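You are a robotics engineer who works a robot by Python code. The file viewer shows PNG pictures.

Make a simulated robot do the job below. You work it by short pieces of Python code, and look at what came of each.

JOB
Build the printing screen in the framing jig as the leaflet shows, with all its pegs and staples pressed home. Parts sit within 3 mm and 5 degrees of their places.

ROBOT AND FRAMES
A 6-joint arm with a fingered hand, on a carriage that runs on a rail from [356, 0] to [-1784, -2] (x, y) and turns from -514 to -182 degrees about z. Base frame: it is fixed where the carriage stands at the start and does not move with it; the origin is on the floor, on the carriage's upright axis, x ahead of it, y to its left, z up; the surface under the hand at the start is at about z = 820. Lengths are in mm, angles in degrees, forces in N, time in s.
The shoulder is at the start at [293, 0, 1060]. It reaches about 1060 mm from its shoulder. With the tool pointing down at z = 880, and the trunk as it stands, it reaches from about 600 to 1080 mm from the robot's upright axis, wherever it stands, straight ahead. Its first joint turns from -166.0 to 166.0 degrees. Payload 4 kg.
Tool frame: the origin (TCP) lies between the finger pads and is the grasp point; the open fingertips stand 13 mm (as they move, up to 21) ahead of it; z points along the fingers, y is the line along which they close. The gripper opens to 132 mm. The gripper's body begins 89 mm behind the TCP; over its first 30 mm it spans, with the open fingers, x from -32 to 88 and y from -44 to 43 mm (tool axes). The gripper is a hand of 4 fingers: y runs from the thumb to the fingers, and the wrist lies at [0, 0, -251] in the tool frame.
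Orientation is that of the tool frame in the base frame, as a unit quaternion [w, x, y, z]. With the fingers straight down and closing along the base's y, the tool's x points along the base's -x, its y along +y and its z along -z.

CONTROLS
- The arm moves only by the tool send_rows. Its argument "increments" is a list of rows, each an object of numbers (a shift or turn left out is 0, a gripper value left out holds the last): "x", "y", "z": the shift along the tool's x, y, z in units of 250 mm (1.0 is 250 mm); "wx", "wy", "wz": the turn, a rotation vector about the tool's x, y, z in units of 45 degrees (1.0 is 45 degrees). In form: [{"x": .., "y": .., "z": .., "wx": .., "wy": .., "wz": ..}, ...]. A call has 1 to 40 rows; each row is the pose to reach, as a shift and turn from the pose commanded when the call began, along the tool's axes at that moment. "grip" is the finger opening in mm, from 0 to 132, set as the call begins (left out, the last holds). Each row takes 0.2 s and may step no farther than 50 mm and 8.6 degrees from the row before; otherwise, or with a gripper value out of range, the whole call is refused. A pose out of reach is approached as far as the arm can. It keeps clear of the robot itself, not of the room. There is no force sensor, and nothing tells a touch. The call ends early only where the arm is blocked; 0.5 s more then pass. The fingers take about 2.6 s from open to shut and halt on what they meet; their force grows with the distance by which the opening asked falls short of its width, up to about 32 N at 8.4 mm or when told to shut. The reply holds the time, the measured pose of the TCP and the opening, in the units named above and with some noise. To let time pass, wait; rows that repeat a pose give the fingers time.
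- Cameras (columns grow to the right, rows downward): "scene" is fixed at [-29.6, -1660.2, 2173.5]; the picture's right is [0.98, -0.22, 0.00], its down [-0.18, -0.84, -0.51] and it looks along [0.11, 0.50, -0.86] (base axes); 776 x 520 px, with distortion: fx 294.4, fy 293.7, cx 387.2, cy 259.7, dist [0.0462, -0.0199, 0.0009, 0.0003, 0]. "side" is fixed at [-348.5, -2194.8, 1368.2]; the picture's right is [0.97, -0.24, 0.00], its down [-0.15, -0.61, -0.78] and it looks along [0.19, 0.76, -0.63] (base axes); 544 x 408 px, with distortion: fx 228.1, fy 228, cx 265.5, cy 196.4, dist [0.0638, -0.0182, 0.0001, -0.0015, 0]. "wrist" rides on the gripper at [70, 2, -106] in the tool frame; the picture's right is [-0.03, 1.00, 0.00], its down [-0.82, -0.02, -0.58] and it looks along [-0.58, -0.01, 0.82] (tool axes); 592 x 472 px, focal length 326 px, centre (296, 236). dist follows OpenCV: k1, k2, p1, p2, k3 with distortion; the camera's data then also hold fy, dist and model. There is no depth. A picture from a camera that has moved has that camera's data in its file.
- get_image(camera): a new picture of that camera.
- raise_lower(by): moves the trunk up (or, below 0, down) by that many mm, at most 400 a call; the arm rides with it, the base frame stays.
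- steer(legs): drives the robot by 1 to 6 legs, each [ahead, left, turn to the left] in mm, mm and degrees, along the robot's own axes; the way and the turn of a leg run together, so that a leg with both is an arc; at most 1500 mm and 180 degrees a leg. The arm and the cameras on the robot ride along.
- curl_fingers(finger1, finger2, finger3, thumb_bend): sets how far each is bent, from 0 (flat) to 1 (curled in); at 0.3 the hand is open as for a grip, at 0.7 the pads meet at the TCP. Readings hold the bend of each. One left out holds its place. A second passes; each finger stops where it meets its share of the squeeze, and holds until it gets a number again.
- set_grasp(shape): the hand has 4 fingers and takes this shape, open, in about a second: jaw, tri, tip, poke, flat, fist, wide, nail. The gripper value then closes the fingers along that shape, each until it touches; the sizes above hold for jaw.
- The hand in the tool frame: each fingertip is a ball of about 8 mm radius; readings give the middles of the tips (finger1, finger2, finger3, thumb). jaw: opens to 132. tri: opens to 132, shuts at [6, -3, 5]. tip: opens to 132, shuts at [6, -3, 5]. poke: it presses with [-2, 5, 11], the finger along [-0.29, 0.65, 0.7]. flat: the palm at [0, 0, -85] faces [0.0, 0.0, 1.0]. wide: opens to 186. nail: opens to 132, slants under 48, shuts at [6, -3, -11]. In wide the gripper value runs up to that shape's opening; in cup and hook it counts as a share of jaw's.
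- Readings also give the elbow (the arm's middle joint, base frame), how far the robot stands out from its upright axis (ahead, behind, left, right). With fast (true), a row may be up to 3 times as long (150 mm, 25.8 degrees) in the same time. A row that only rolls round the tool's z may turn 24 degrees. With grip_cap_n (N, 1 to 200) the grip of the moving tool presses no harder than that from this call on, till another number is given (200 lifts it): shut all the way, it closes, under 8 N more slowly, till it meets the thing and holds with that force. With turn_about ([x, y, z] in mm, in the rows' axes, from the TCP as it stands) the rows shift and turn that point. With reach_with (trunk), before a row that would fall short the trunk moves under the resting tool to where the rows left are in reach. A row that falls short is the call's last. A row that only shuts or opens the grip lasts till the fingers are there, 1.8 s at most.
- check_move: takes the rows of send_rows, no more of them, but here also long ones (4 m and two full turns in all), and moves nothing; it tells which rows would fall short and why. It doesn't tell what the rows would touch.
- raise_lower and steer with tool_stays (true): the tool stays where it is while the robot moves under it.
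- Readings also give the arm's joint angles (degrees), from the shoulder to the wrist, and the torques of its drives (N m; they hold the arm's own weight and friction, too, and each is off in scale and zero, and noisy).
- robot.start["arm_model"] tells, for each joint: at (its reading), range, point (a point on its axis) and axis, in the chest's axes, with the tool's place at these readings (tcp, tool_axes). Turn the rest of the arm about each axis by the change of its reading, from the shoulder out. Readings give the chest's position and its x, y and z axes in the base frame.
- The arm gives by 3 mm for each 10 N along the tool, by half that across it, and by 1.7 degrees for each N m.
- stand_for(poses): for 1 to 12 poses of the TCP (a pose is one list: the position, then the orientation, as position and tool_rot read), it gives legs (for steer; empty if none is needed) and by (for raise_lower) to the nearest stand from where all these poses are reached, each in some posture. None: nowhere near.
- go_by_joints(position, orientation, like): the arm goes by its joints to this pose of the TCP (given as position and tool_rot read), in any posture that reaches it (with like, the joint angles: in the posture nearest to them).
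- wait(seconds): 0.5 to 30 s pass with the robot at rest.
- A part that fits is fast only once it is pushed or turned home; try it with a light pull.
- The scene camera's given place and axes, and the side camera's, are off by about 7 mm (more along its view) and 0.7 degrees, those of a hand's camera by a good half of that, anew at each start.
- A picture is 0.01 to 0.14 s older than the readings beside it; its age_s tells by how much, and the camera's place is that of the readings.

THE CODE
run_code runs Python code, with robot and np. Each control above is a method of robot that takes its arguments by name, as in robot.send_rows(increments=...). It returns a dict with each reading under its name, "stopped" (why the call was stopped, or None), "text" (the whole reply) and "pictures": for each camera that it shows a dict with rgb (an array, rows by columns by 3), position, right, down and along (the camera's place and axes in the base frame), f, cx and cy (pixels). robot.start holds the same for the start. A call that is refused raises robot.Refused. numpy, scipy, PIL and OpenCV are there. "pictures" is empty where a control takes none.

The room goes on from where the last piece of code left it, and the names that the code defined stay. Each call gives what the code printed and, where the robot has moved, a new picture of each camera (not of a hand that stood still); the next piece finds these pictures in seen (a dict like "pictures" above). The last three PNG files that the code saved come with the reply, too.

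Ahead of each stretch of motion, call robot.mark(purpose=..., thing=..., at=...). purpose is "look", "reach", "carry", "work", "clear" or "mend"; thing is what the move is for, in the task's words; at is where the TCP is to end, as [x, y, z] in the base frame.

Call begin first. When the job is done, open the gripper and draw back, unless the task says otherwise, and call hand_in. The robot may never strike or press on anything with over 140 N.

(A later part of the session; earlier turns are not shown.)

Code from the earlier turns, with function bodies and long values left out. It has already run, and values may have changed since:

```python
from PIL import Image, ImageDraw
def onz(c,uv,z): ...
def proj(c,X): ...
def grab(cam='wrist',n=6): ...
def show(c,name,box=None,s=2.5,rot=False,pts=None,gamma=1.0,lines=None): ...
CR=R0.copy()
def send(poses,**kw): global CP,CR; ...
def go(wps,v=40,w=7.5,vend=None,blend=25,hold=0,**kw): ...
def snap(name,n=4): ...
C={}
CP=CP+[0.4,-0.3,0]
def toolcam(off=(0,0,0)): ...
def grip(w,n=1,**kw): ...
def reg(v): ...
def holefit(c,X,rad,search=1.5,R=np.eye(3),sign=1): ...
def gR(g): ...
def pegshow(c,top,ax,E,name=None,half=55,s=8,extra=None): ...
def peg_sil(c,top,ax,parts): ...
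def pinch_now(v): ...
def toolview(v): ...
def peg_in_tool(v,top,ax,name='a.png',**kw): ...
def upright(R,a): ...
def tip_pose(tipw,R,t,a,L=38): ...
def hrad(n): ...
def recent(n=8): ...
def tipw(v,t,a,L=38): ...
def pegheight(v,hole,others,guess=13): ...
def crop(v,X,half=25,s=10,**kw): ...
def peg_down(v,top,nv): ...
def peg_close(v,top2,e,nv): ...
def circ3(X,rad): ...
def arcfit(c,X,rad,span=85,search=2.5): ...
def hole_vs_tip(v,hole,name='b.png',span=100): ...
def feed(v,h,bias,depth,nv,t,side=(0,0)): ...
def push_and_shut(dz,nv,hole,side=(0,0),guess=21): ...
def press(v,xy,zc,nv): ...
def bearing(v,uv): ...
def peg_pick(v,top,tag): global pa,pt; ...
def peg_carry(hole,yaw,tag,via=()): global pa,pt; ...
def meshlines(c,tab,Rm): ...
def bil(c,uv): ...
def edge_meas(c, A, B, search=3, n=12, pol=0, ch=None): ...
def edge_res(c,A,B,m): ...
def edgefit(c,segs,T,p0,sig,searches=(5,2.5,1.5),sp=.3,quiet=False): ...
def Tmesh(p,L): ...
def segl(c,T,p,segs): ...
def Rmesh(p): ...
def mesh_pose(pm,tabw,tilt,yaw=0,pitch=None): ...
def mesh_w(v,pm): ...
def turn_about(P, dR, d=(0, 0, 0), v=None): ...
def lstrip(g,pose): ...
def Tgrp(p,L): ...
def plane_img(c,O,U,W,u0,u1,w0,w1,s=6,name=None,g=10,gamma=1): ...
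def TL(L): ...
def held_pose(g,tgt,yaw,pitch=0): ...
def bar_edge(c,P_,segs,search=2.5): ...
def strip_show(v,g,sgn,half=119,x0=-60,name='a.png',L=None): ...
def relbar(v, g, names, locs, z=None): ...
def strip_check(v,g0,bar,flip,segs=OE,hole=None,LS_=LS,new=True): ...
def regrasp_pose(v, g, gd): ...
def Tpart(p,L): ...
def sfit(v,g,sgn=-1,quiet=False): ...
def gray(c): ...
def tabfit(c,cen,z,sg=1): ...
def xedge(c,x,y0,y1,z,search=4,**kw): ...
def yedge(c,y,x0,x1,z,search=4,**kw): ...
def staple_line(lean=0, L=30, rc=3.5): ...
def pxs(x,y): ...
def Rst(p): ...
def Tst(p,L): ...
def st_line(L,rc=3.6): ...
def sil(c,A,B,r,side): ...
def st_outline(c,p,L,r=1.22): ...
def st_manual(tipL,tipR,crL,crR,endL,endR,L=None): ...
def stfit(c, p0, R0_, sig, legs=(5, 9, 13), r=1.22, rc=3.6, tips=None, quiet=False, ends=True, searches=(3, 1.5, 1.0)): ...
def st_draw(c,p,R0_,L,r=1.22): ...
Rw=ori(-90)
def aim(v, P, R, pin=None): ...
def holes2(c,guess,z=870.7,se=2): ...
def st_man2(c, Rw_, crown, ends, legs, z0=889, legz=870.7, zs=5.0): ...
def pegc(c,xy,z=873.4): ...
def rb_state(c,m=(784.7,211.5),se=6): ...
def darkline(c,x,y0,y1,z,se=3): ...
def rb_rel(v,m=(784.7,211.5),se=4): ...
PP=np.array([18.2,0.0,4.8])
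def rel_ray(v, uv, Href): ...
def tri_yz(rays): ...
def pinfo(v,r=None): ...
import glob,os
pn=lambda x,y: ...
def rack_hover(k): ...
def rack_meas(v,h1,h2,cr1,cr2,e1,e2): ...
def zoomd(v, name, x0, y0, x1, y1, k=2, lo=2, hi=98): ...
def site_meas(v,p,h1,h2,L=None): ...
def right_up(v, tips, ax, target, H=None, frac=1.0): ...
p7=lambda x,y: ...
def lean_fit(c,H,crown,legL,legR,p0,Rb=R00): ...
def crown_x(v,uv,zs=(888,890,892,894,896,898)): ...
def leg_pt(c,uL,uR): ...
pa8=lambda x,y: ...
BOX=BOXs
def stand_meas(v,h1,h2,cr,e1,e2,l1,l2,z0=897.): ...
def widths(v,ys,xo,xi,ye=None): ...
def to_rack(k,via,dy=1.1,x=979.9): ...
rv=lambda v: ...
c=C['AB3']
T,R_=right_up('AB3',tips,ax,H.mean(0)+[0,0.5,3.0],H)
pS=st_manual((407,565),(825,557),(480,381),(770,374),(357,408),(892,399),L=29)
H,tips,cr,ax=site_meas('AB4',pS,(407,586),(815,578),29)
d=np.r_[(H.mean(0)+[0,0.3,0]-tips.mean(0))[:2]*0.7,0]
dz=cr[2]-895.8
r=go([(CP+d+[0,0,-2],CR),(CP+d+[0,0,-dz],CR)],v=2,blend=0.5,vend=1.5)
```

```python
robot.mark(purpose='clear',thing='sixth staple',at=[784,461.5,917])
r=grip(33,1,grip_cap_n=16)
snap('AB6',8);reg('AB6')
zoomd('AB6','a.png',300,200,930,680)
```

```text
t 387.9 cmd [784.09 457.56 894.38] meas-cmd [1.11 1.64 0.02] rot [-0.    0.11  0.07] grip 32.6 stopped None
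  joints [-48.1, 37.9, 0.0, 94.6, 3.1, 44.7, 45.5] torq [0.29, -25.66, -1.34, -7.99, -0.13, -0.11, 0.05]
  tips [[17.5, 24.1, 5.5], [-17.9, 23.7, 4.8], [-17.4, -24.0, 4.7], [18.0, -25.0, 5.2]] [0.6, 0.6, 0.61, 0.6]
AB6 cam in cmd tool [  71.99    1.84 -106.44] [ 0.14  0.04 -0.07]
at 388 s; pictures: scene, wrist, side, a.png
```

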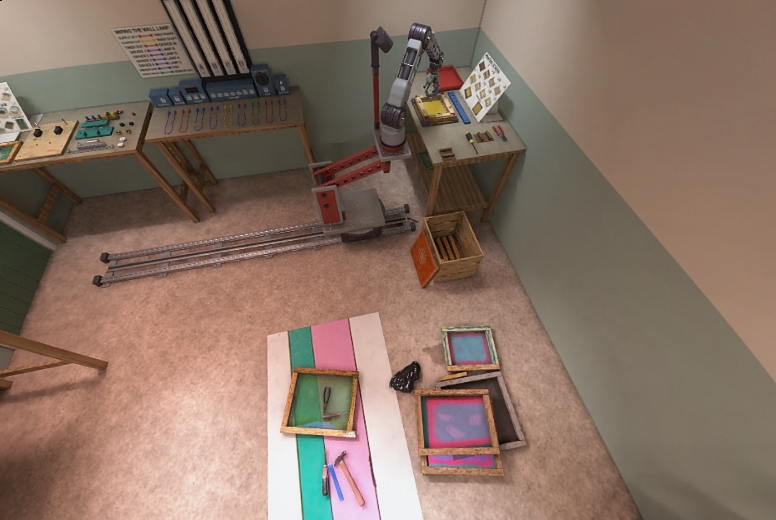

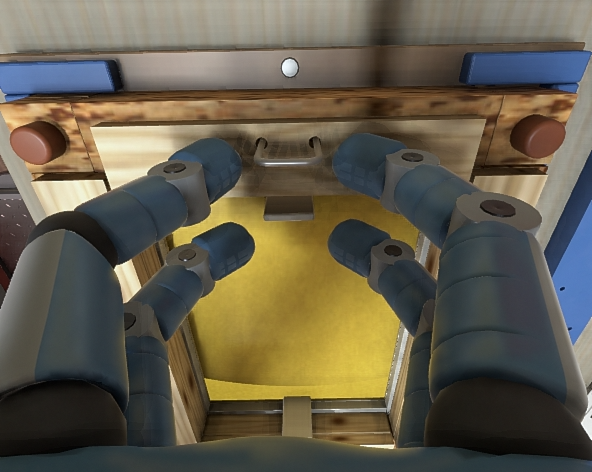

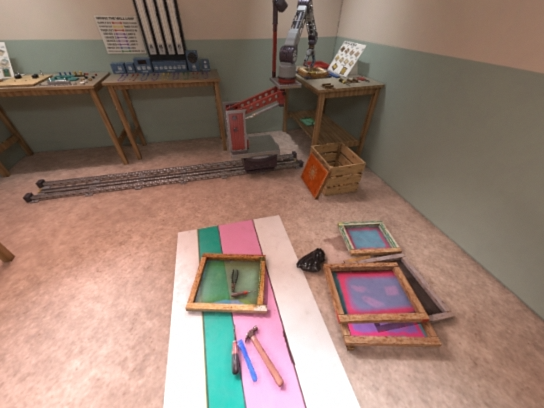

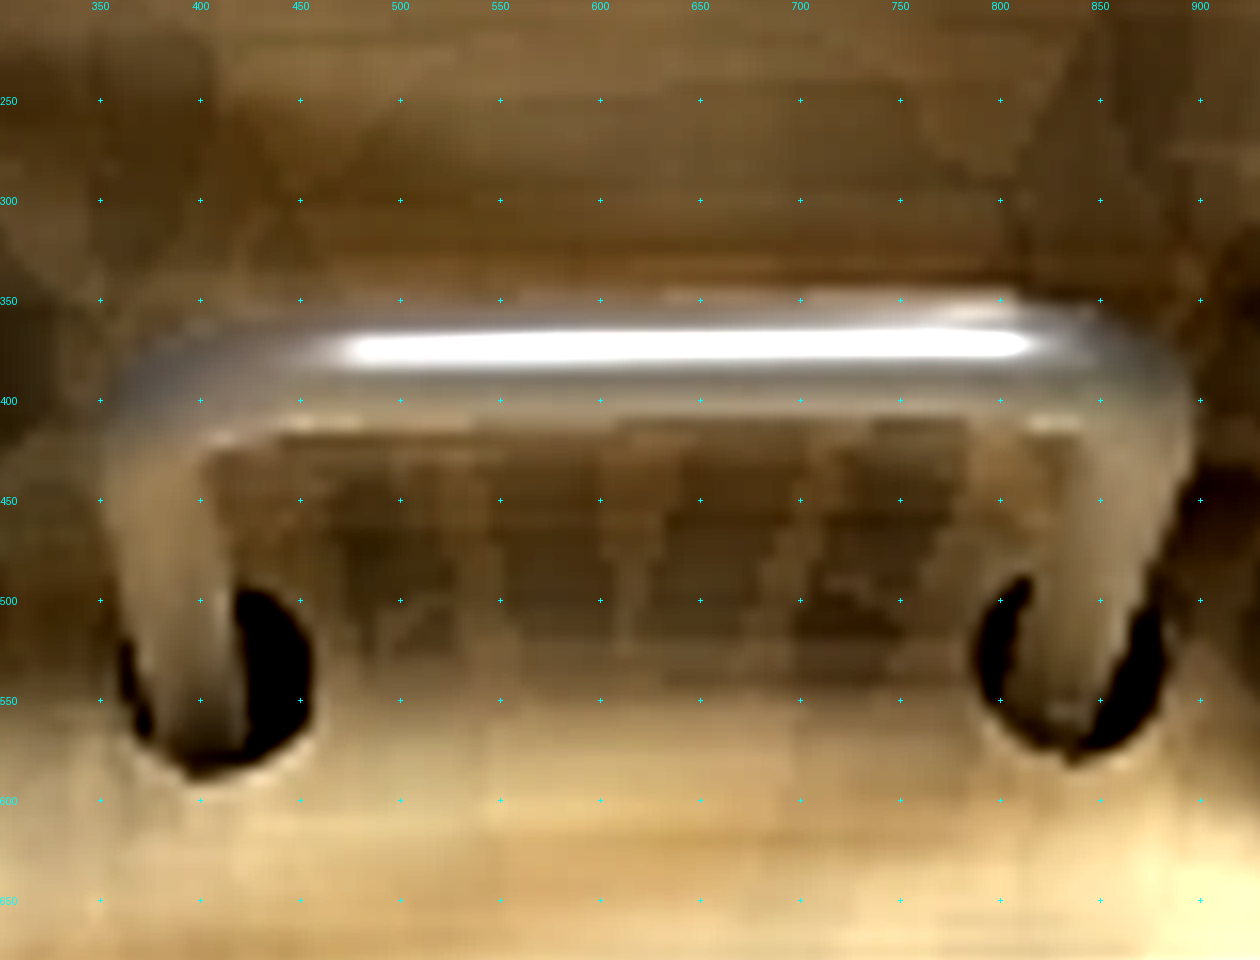

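```python
H=stand_meas('AB6',(409,540),(835,531),(624,381),(350,415),(899,408),(397,540),(832,531))
c=C['AB6']; K=onz(c,pxs(624,381),897.0); off=c['tp']-CP; print(K,off)
T=np.array([K[0]-0.8,K[1]-18.2-1.3,917.]); print(T)
r=go([(CP+[0,0,10],CR),(T,Rw)],v=7,w=4,blend=3,vend=3)
snap('AB7',8);reg('AB7')
zoomd('AB7','a.png',330,280,930,780); print(C['AB7']['tp'],C['AB7']['tp']-CP)
```

```text
holes [[795.12, 480.94], [773.05, 480.87]] sep 22.07
895.0 crown-holes [0.32 0.18] ends mid [0.24 0.35] w 24.70
896.0 crown-holes [0.34 0.53] ends mid [0.26 0.69] w 24.48
897.0 crown-holes [0.37 0.88] ends mid [0.29 1.02] w 24.27
898.0 crown-holes [0.4  1.23] ends mid [0.32 1.35] w 24.05
899.0 crown-holes [0.43 1.57] ends mid [0.35 1.69] w 23.84
legs at holes - holes [[0.62, -0.01], [0.16, -0.0]]
[784.46 481.78 897.  ] [-0.07  2.36  0.29]
[783.66 462.28 917.  ]
t 389.1 cmd [783.66 462.28 917.  ] meas-cmd [0.24 0.92 1.3 ] rot [ 0.08 -0.24  0.  ] grip 32.9 stopped None
  joints [-49.3, 37.8, 0.0, 90.5, 0.0, 51.5, 49.3] torq [0.62, -25.46, -1.17, -8.34, -0.14, -0.02, 0.05]
AB7 cam in cmd tool [  71.52    3.94 -107.3 ] [-0.2   0.1   0.08]
[784.26 464.26 918.02] [0.6  1.98 1.02]
at 389 s; pictures: scene, wrist, side, a.png
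```

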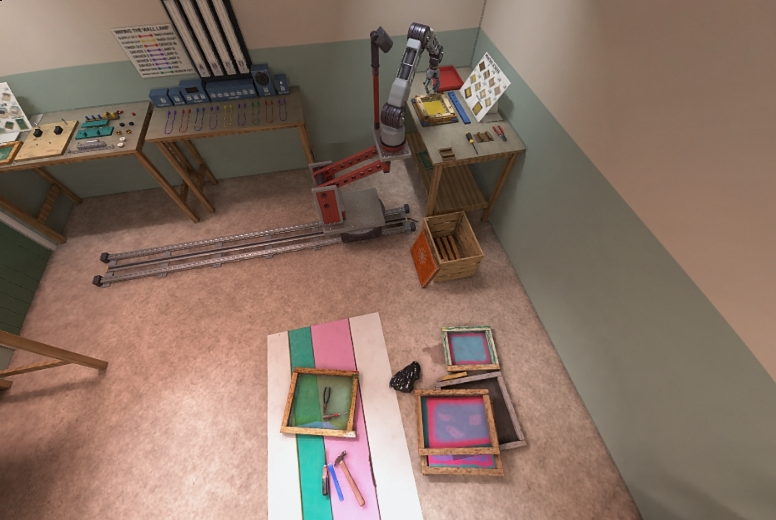

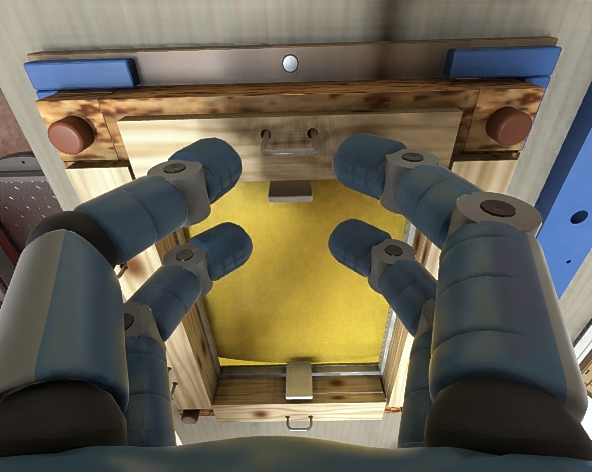

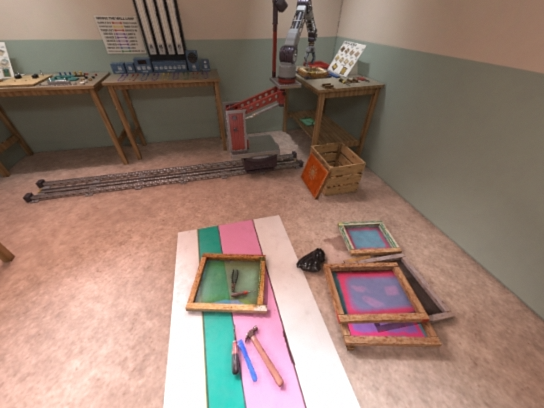

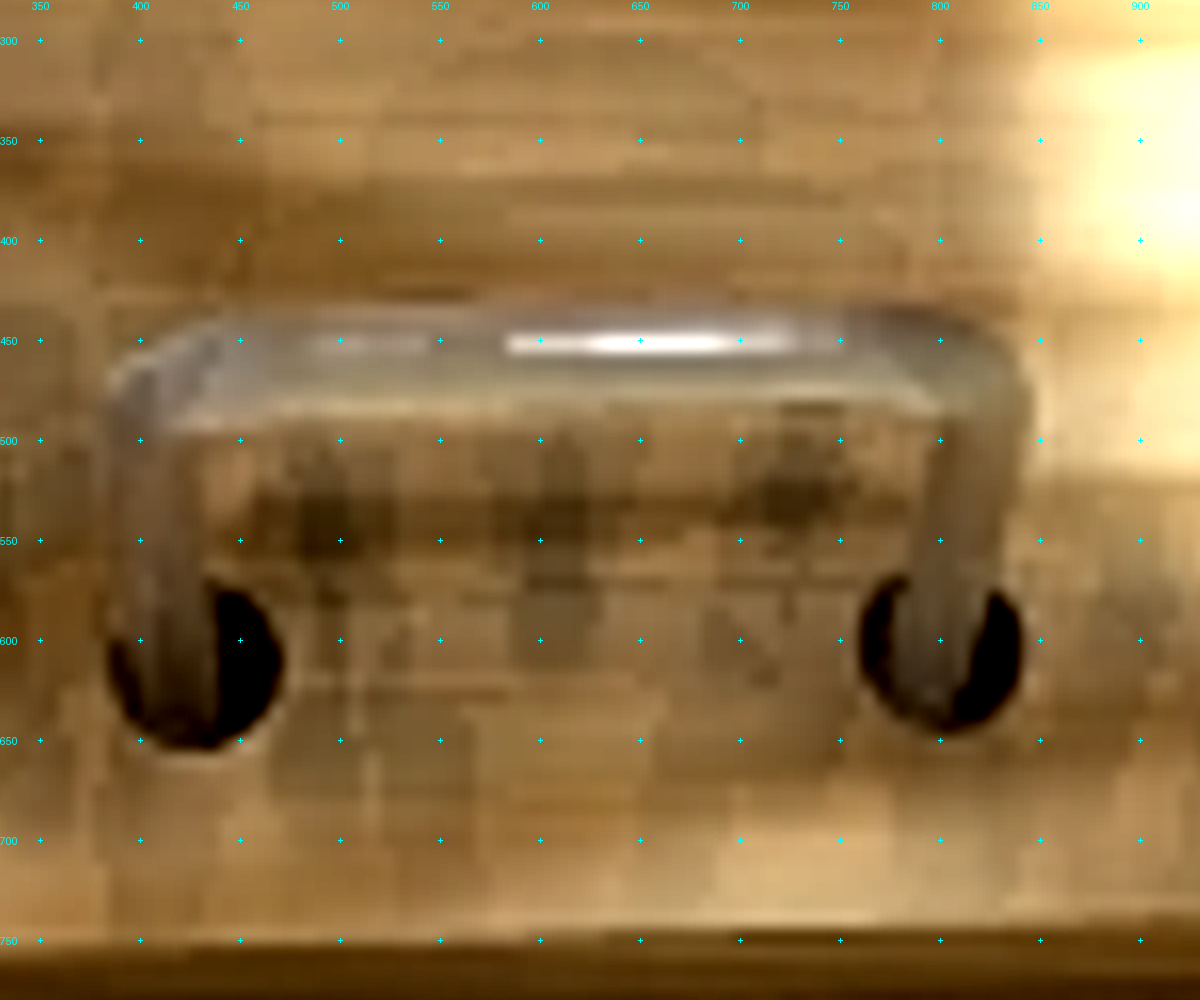

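```python
H=stand_meas('AB7',(427,612),(801,604),(612,458),(377,495),(846,486),(416,612),(798,604))
c=C['AB7']; K=onz(c,pxs(612,458),896.6); e=K-(c['tp']+c['tR']@PP); print('crown - press point',e)
assert np.linalg.norm(e[:2])<2
robot.mark(purpose='work',thing='sixth staple (press it home in the left short strip)',at=[783.9,461.2,882])
r=send([(CP+[e[0]*.6,e[1]*.9,0],CR)]*7,grip=0,grip_cap_n=200); print(r['fingertips'])
r=go([(CP+[0,0,-5],CR),(CP+[0,-0.2,-14],CR)],v=2,blend=1,vend=2,hold=1)
snap('AB8',6);reg('AB8'); pinfo('AB8'); print(C['AB8']['tp'])
show(C['AB8'],'a.png',(186,60,406,260),5,rot=True)
```

```text
holes [[795.56, 480.27], [773.32, 480.38]] sep 22.24
895.0 crown-holes [0.44 0.08] ends mid [0.43 0.48] w 24.81
896.0 crown-holes [0.47 0.47] ends mid [0.46 0.85] w 24.62
897.0 crown-holes [0.5  0.85] ends mid [0.48 1.22] w 24.44
898.0 crown-holes [0.53 1.24] ends mid [0.51 1.6 ] w 24.25
899.0 crown-holes [0.55 1.62] ends mid [0.54 1.97] w 24.07
legs at holes - holes [[0.65, -0.02], [0.18, -0.0]]
crown - press point [  0.65  -1.44 -16.66]
t 391.0 cmd [784.05 460.98 917.  ] meas-cmd [0.35 2.42 0.1 ] rot [ 0.16 -0.16  0.  ] grip 0.0 stopped None
  joints [-49.1, 37.7, 0.0, 90.6, 0.0, 51.4, 49.2] torq [-0.15, -25.75, -1.22, -8.08, -0.21, -0.06, 0.05]
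[[17.1, 6.2, 3.8], [-17.5, 4.2, 5.1], [-17.4, -4.6, 4.6], [18.1, -3.8, 3.8]]
t 392.9 cmd [784.05 460.78 903.  ] meas-cmd [0.65 1.12 1.5 ] rot [ 0.4  -0.08 -0.08] grip 0.0 stopped None
  joints [-49.0, 38.4, 0.0, 91.5, 0.1, 49.6, 49.0] torq [0.24, -22.86, -1.31, -6.25, -0.15, 0.15, -0.04]
AB8 cam in cmd tool [  69.42    1.65 -108.9 ] [-0.26  0.38 -0.02]
AB8 tcp over strip 34.5 dev z 2.2 tips [[17.1, 6.2, 3.8], [18.1, -3.8, 3.8]] crown top over strip ~ 22.0
[784.32 461.88 905.23]
at 393 s; pictures: scene, wrist, side, a.png
```

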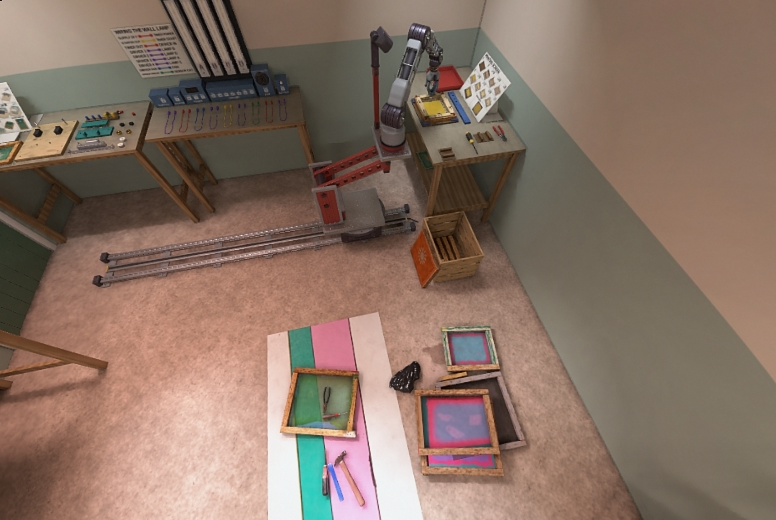

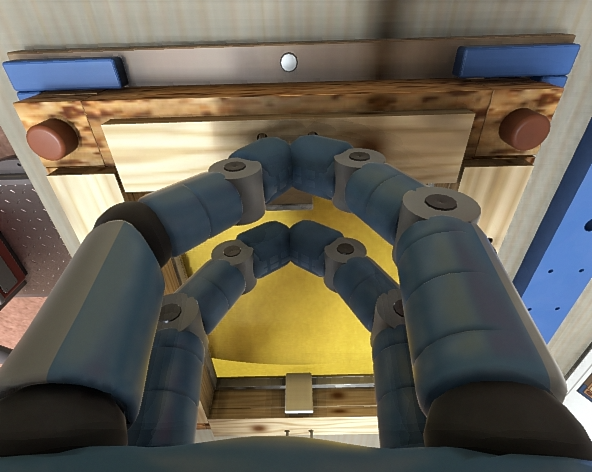

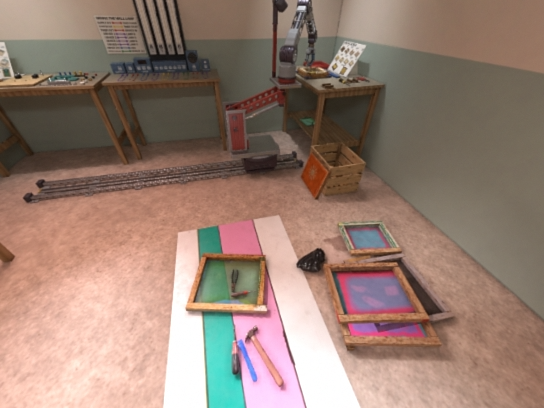

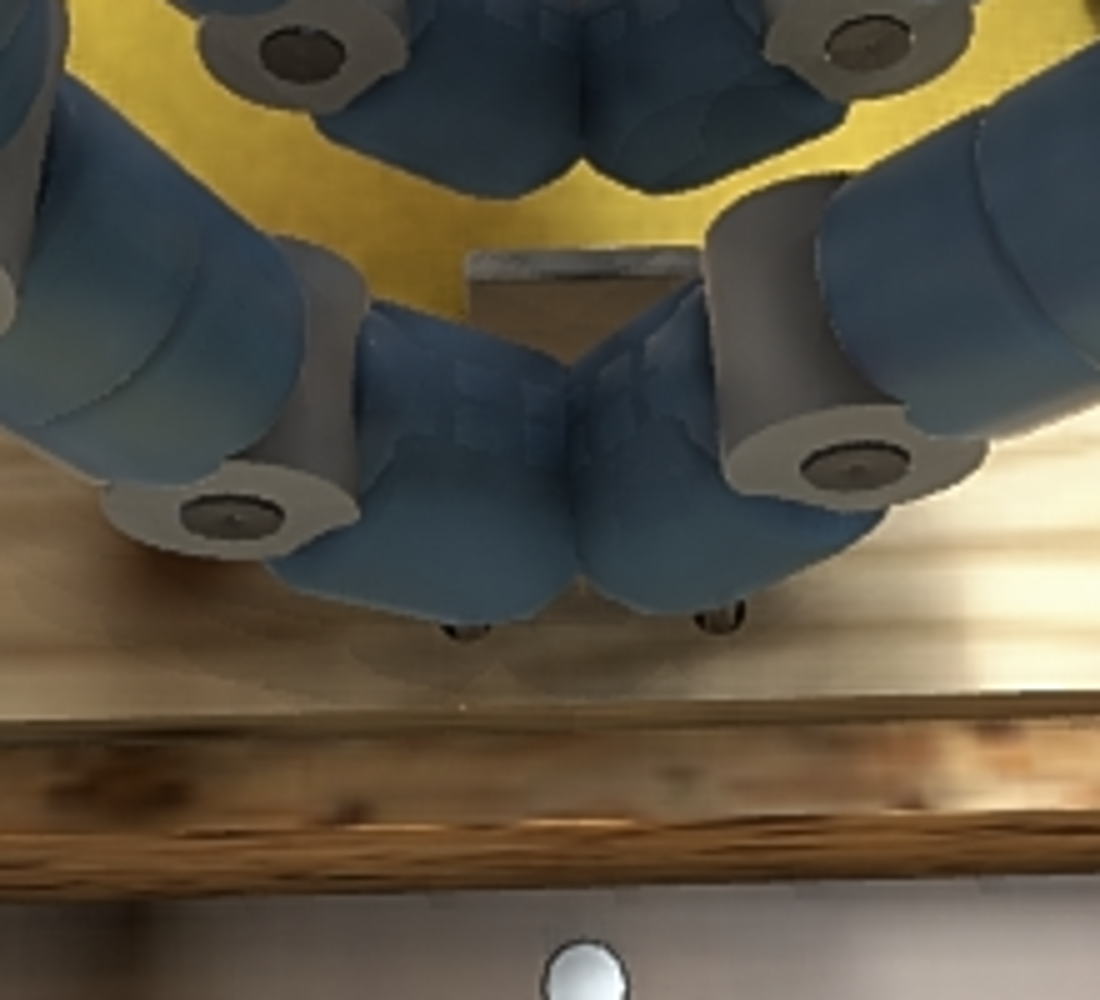

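```python
r=go([(np.r_[CP[:2]+[0,0.3],882.],CR)],v=3,vend=2,hold=1)
snap('AB9',6);reg('AB9'); pinfo('AB9'); print(C['AB9']['tp'])
c=C['AB9'];print('strip outer',yedge(c,488.6,730,840,870.7,3)[0],'bar outer',yedge(c,495.6,730,840,861.65,3)[0])
```

```text
t 394.8 cmd [784.05 461.08 882.  ] meas-cmd [ 1.65  2.32 13.1 ] rot [ 1.13 -0.32 -0.16] grip 0.0 stopped None
  joints [-48.9, 39.2, 0.0, 91.9, 0.8, 47.8, 48.4] torq [-0.28, -8.82, -1.32, -0.8, -0.21, -1.24, 0.04]
AB9 cam in cmd tool [  70.62    2.45 -121.3 ] [-0.26  1.28 -0.02]
AB9 tcp over strip 24.7 dev z 13.4 tips [[17.9, 6.2, 4.0], [17.6, -2.6, 3.1]] crown top over strip ~ 12.4
[785.03 463.09 895.36]
strip outer [785.22 488.14] bar outer [785.22 495.62]
at 395 s; pictures: scene, wrist, side
```

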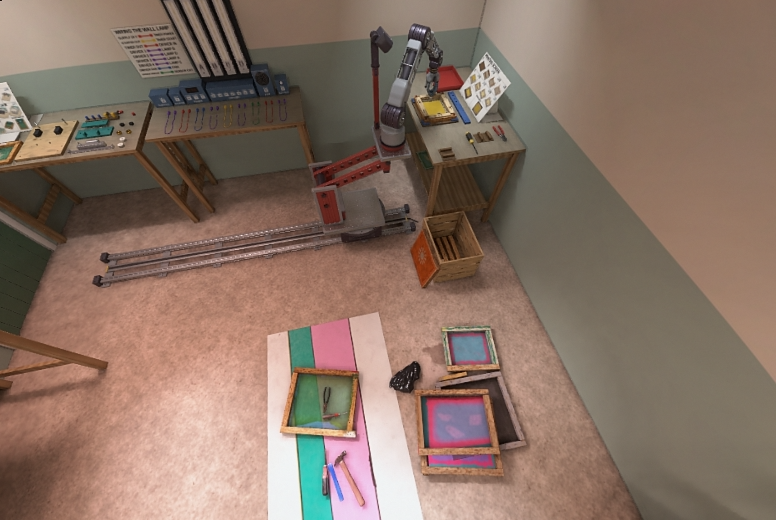

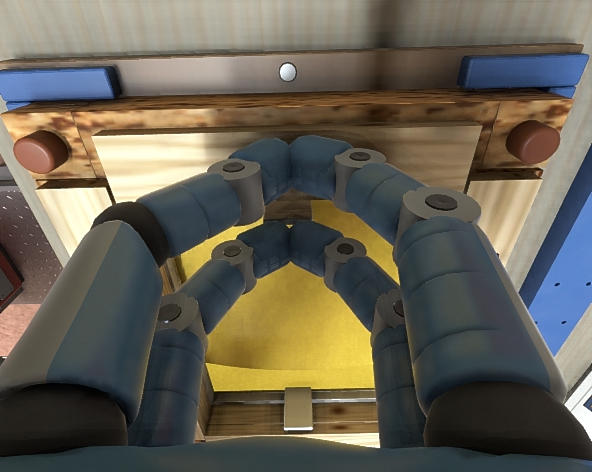

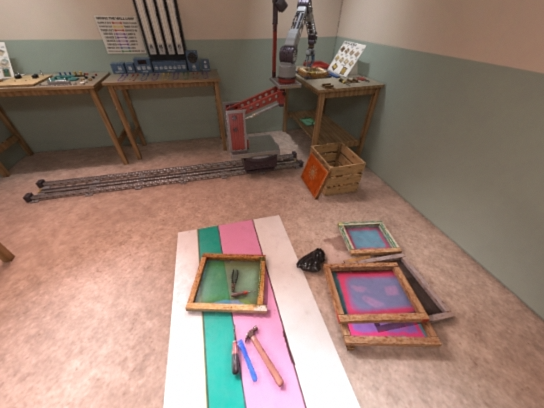

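```python
robot.mark(purpose='clear',thing='finished printing screen',at=[784,450,1005])
r=go([(np.r_[CP[:2],908.],Rw)],v=12,vend=12)
r=go([(np.array([784,450,1005.]),Rw)],v=14,vend=5,grip=132,hold=3)
snap('END',16);reg('END'); print(r['gripper_width'])
show(C['END'],'a.png',(106,20,486,380),3.4,rot=True)
```

```text
t 395.8 cmd [784.05 461.08 908.  ] meas-cmd [-0.55  1.62 -0.6 ] rot [ 0.24 -0.08 -0.  ] grip 0.0 stopped None
  joints [-49.2, 38.3, 0.0, 91.2, 0.0, 50.3, 49.2] torq [0.15, -25.96, -1.27, -8.56, -0.24, 0.05, 0.06]
t 398.1 cmd [ 784.  450. 1005.] meas-cmd [-0.8  1.1  0.2] rot [ 0.24 -0.08 -0.  ] grip 130.9 stopped None
  joints [-48.5, 30.9, 0.0, 88.0, 0.0, 60.9, 48.5] torq [-0.1, -23.78, -1.28, -9.08, -0.16, 0.0, 0.04]
END cam in cmd tool [  70.6    0.5 -106.9] [-0.23  0.21 -0.03]
130.9
at 398 s; pictures: scene, wrist, side, a.png
```

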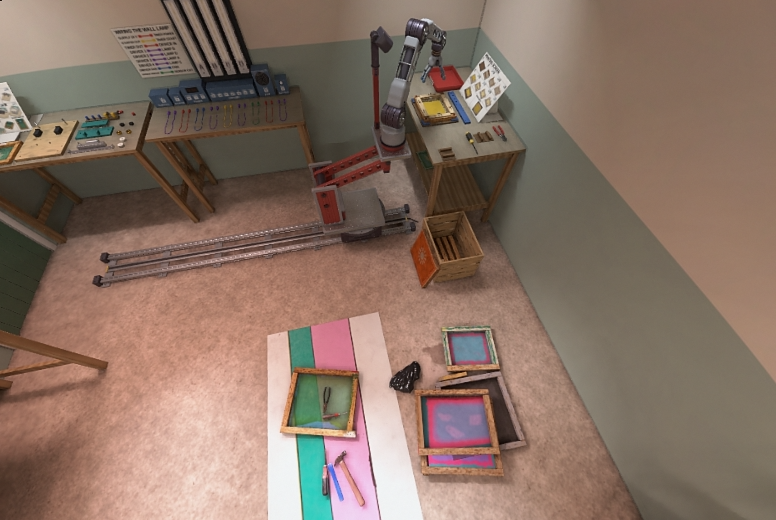

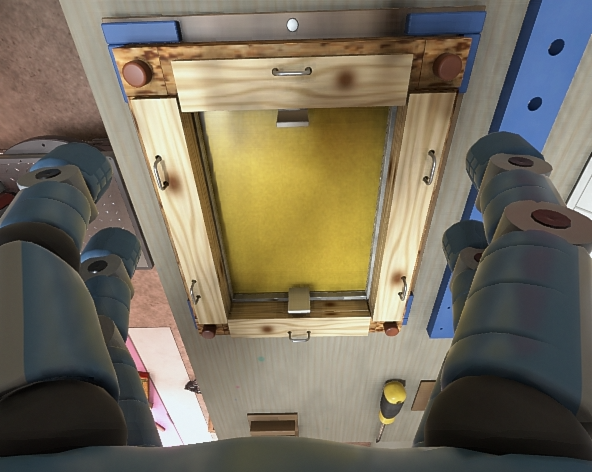

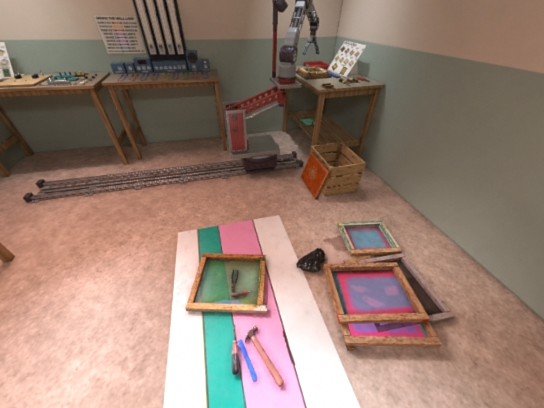

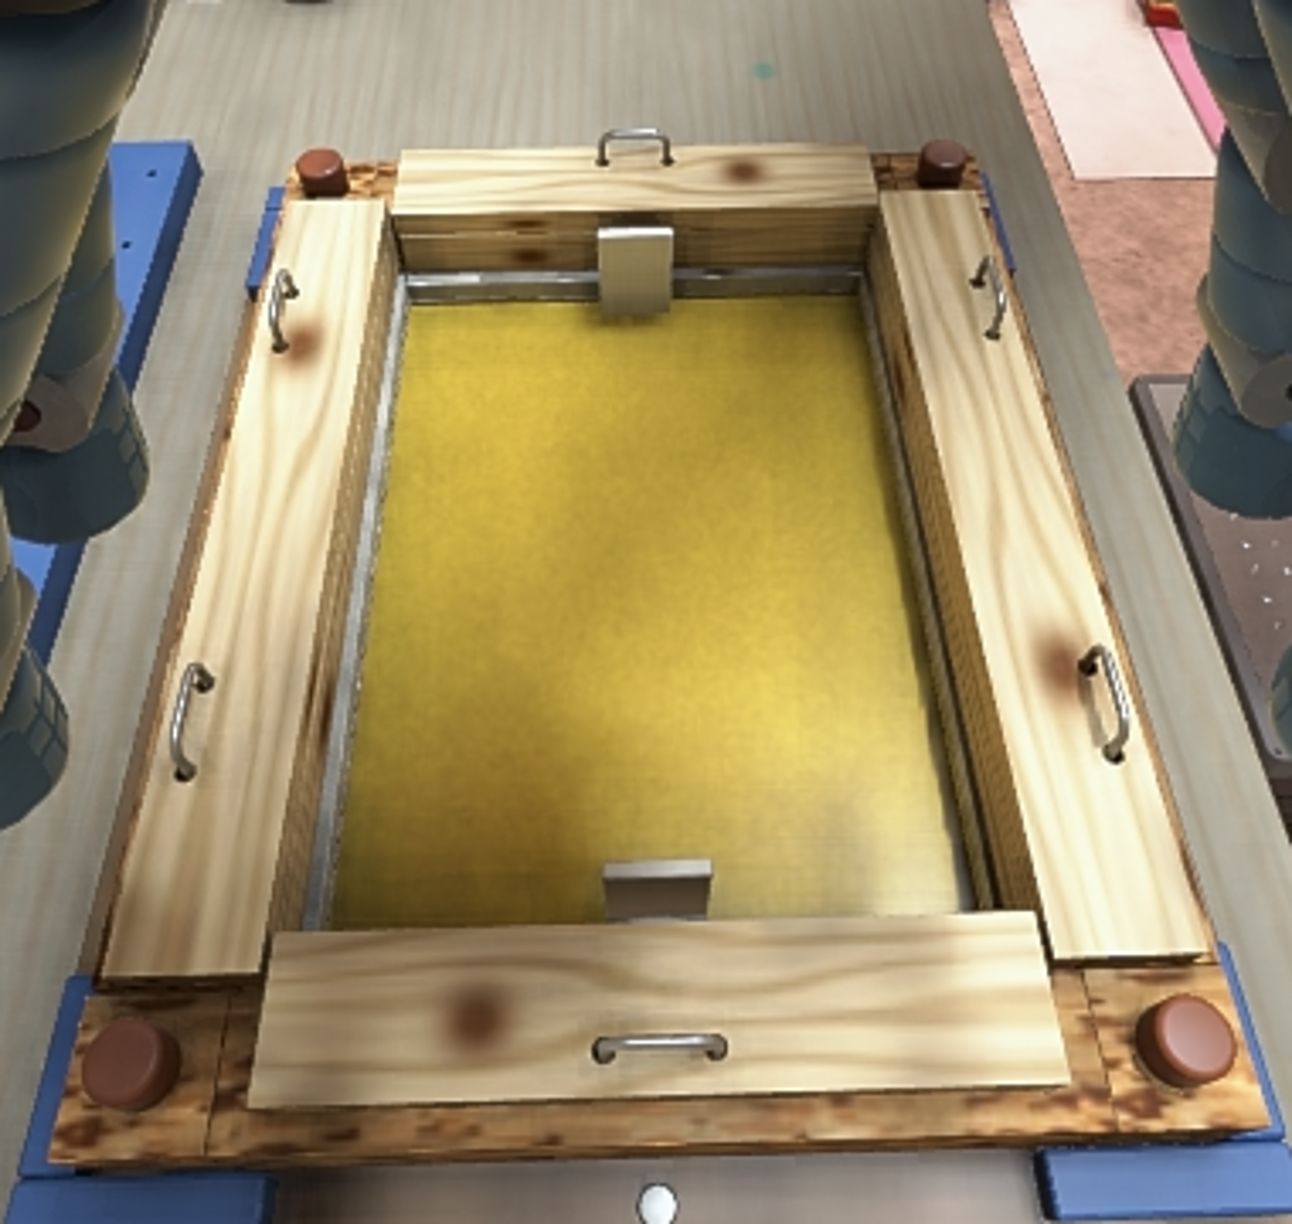

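```python
c=C['END']
sites={'RB':((783.6,210),'x'),'LB':((784.2,480.6),'x'),'FR':((890.2,280.5),'y'),'FL':((890,410.6),'y'),'NR':((679.6,281.6),'y'),'NL':((679.3,411.5),'y')}
ims=[]
for n,(m_,a_) in sites.items():
    e=np.array([1.,0,0]) if a_=='x' else np.array([0,1.,0])
    Hs=np.array([holefit(c,np.r_[m_,870.7]+s*11*e,2.45,2.0)[0] for s in (1,-1)]); M=Hs.mean(0)
    L=st_line(11.5); P=M+np.outer(L[:,1],e)+np.outer(11.5-L[:,2],[0,0,1])
    u=proj(c,M+[0,0,6]); box=(u[0]-24,u[1]-24,u[0]+24,u[1]+24)
    ims.append(show(c,'t.png',box,9,rot=True,lines=[proj(c,P)])); print(n,Hs[:,:2].round(1).tolist())
im=Image.new('RGB',(432*3,432*2))
for i,x in enumerate(ims): im.paste(x,(432*(i%3),432*(i//3)))
im.save('a.png'); os.remove('t.png')
show(C['AA8'],'b.png',(265,310,425,430),8,rot=True)
s0=robot.start['pictures']['scene']['rgb'].astype(float); s1=grab('scene',4)['rgb']
A=Image.fromarray(s0.astype(np.uint8)).crop((390,40,540,190)).resize((750,750),Image.BICUBIC); B=Image.fromarray(s1.astype(np.uint8)).crop((390,40,540,190)).resize((750,750),Image.BICUBIC)
im=Image.new('RGB',(1500,750)); im.paste(A,(0,0)); im.paste(B,(750,0)); im.save('c.png')
```

```text
RB [[794.6, 210.7], [772.6, 210.6]]
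LB [[795.0, 481.0], [772.9, 481.0]]
FR [[889.8, 292.0], [889.6, 270.0]]
FL [[889.6, 421.8], [889.5, 400.0]]
NR [[679.3, 293.0], [679.4, 271.2]]
NL [[678.6, 422.9], [678.8, 401.2]]
at 398 s; pictures: a.png, b.png, c.png
```

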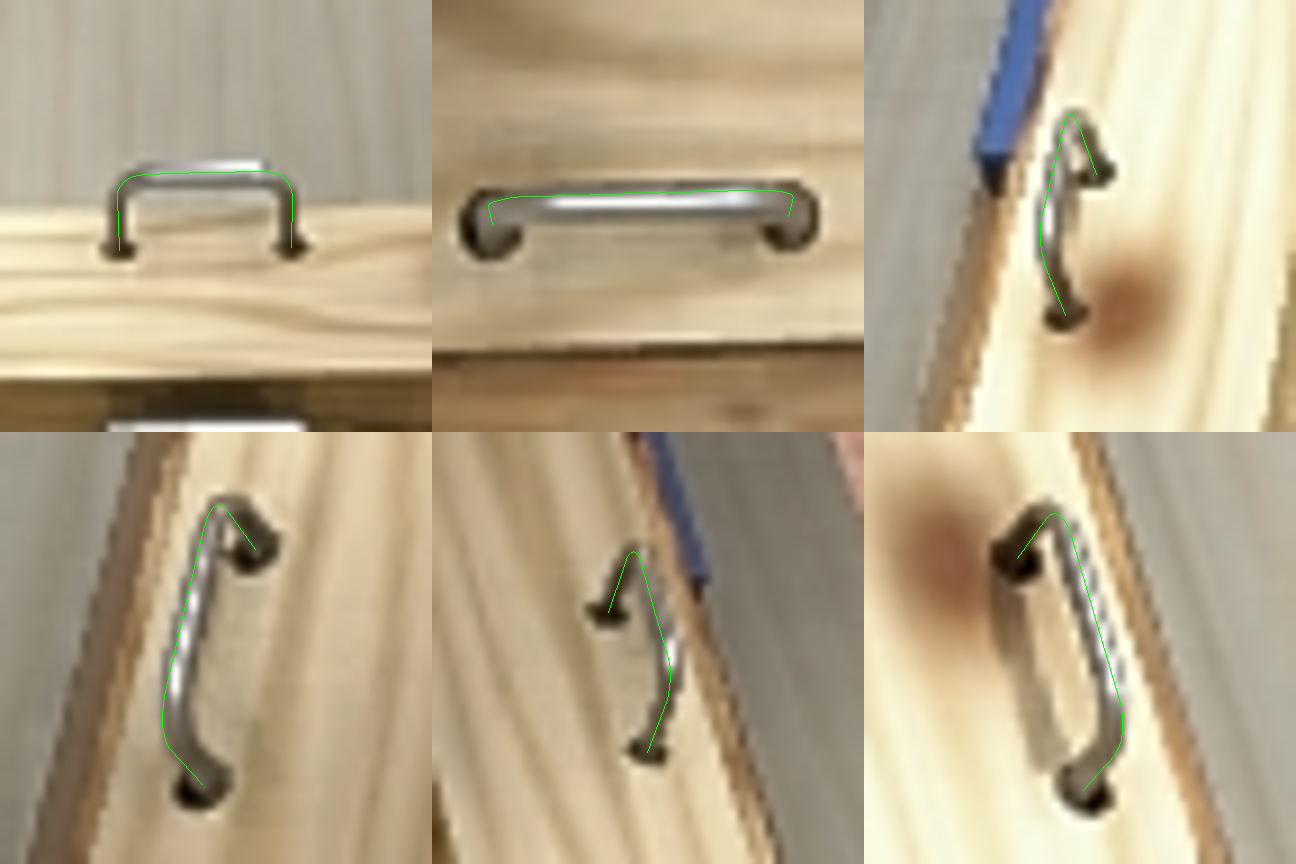

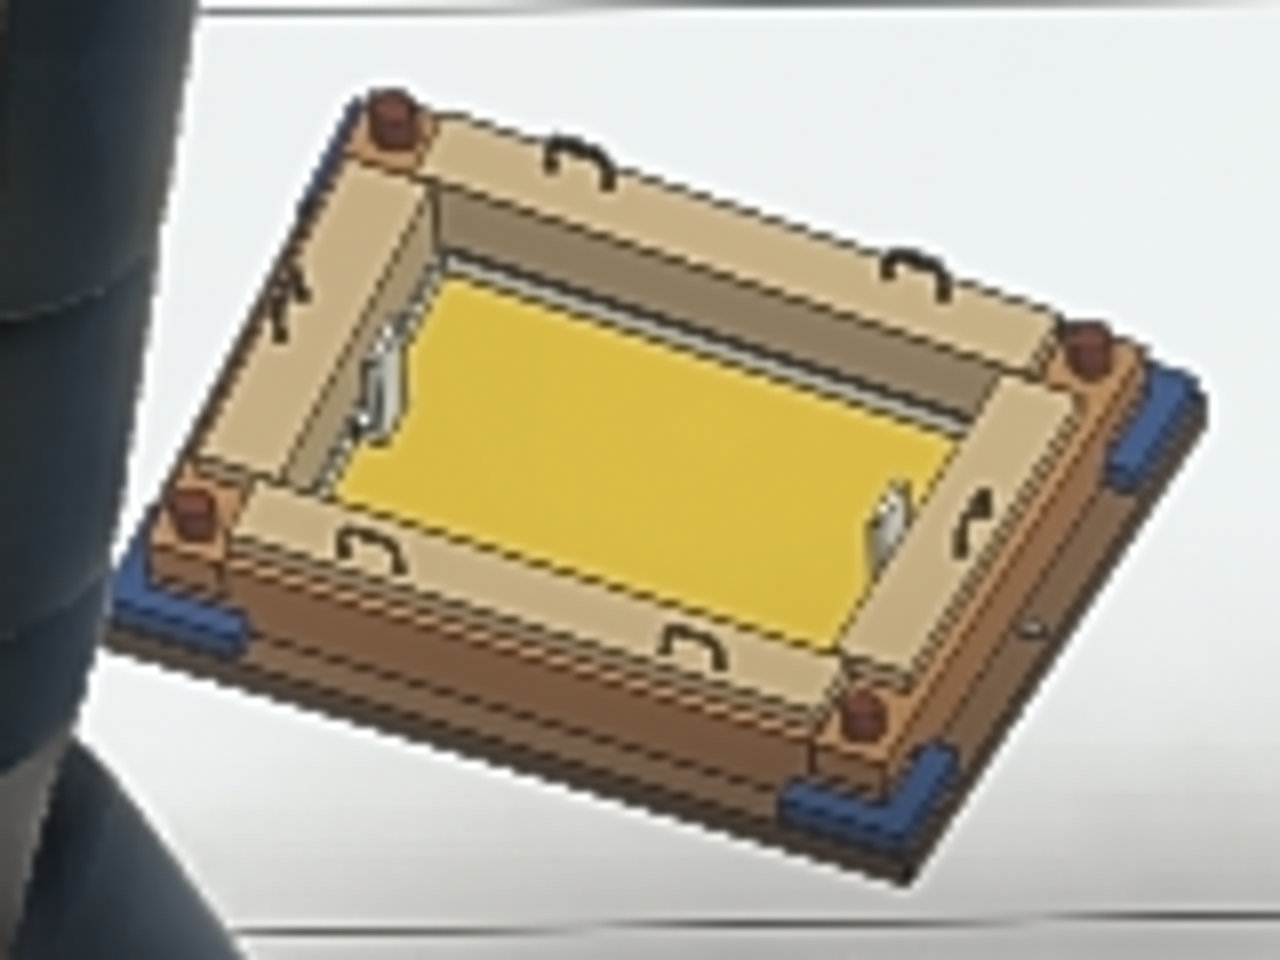

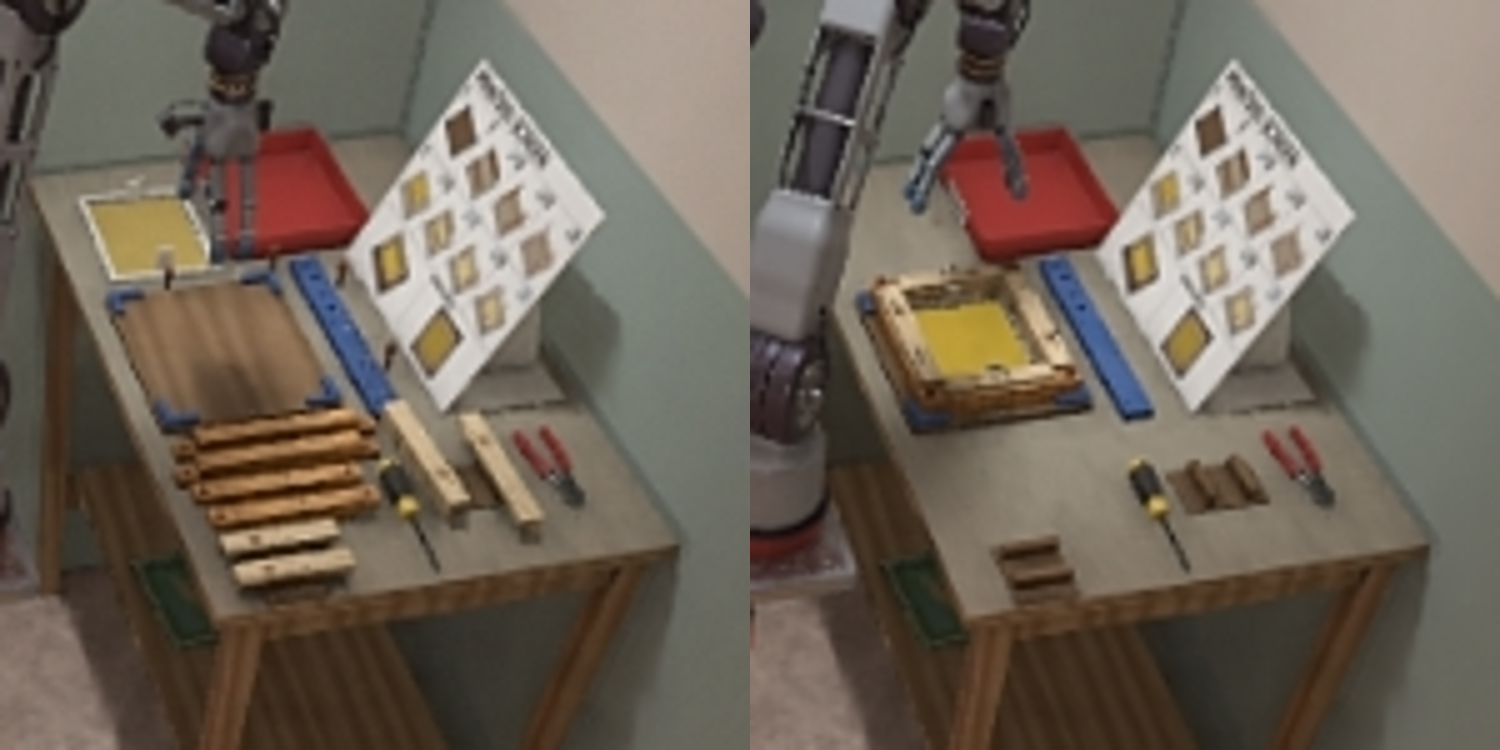

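Request:
hand_in()

```text
Handed in.
```

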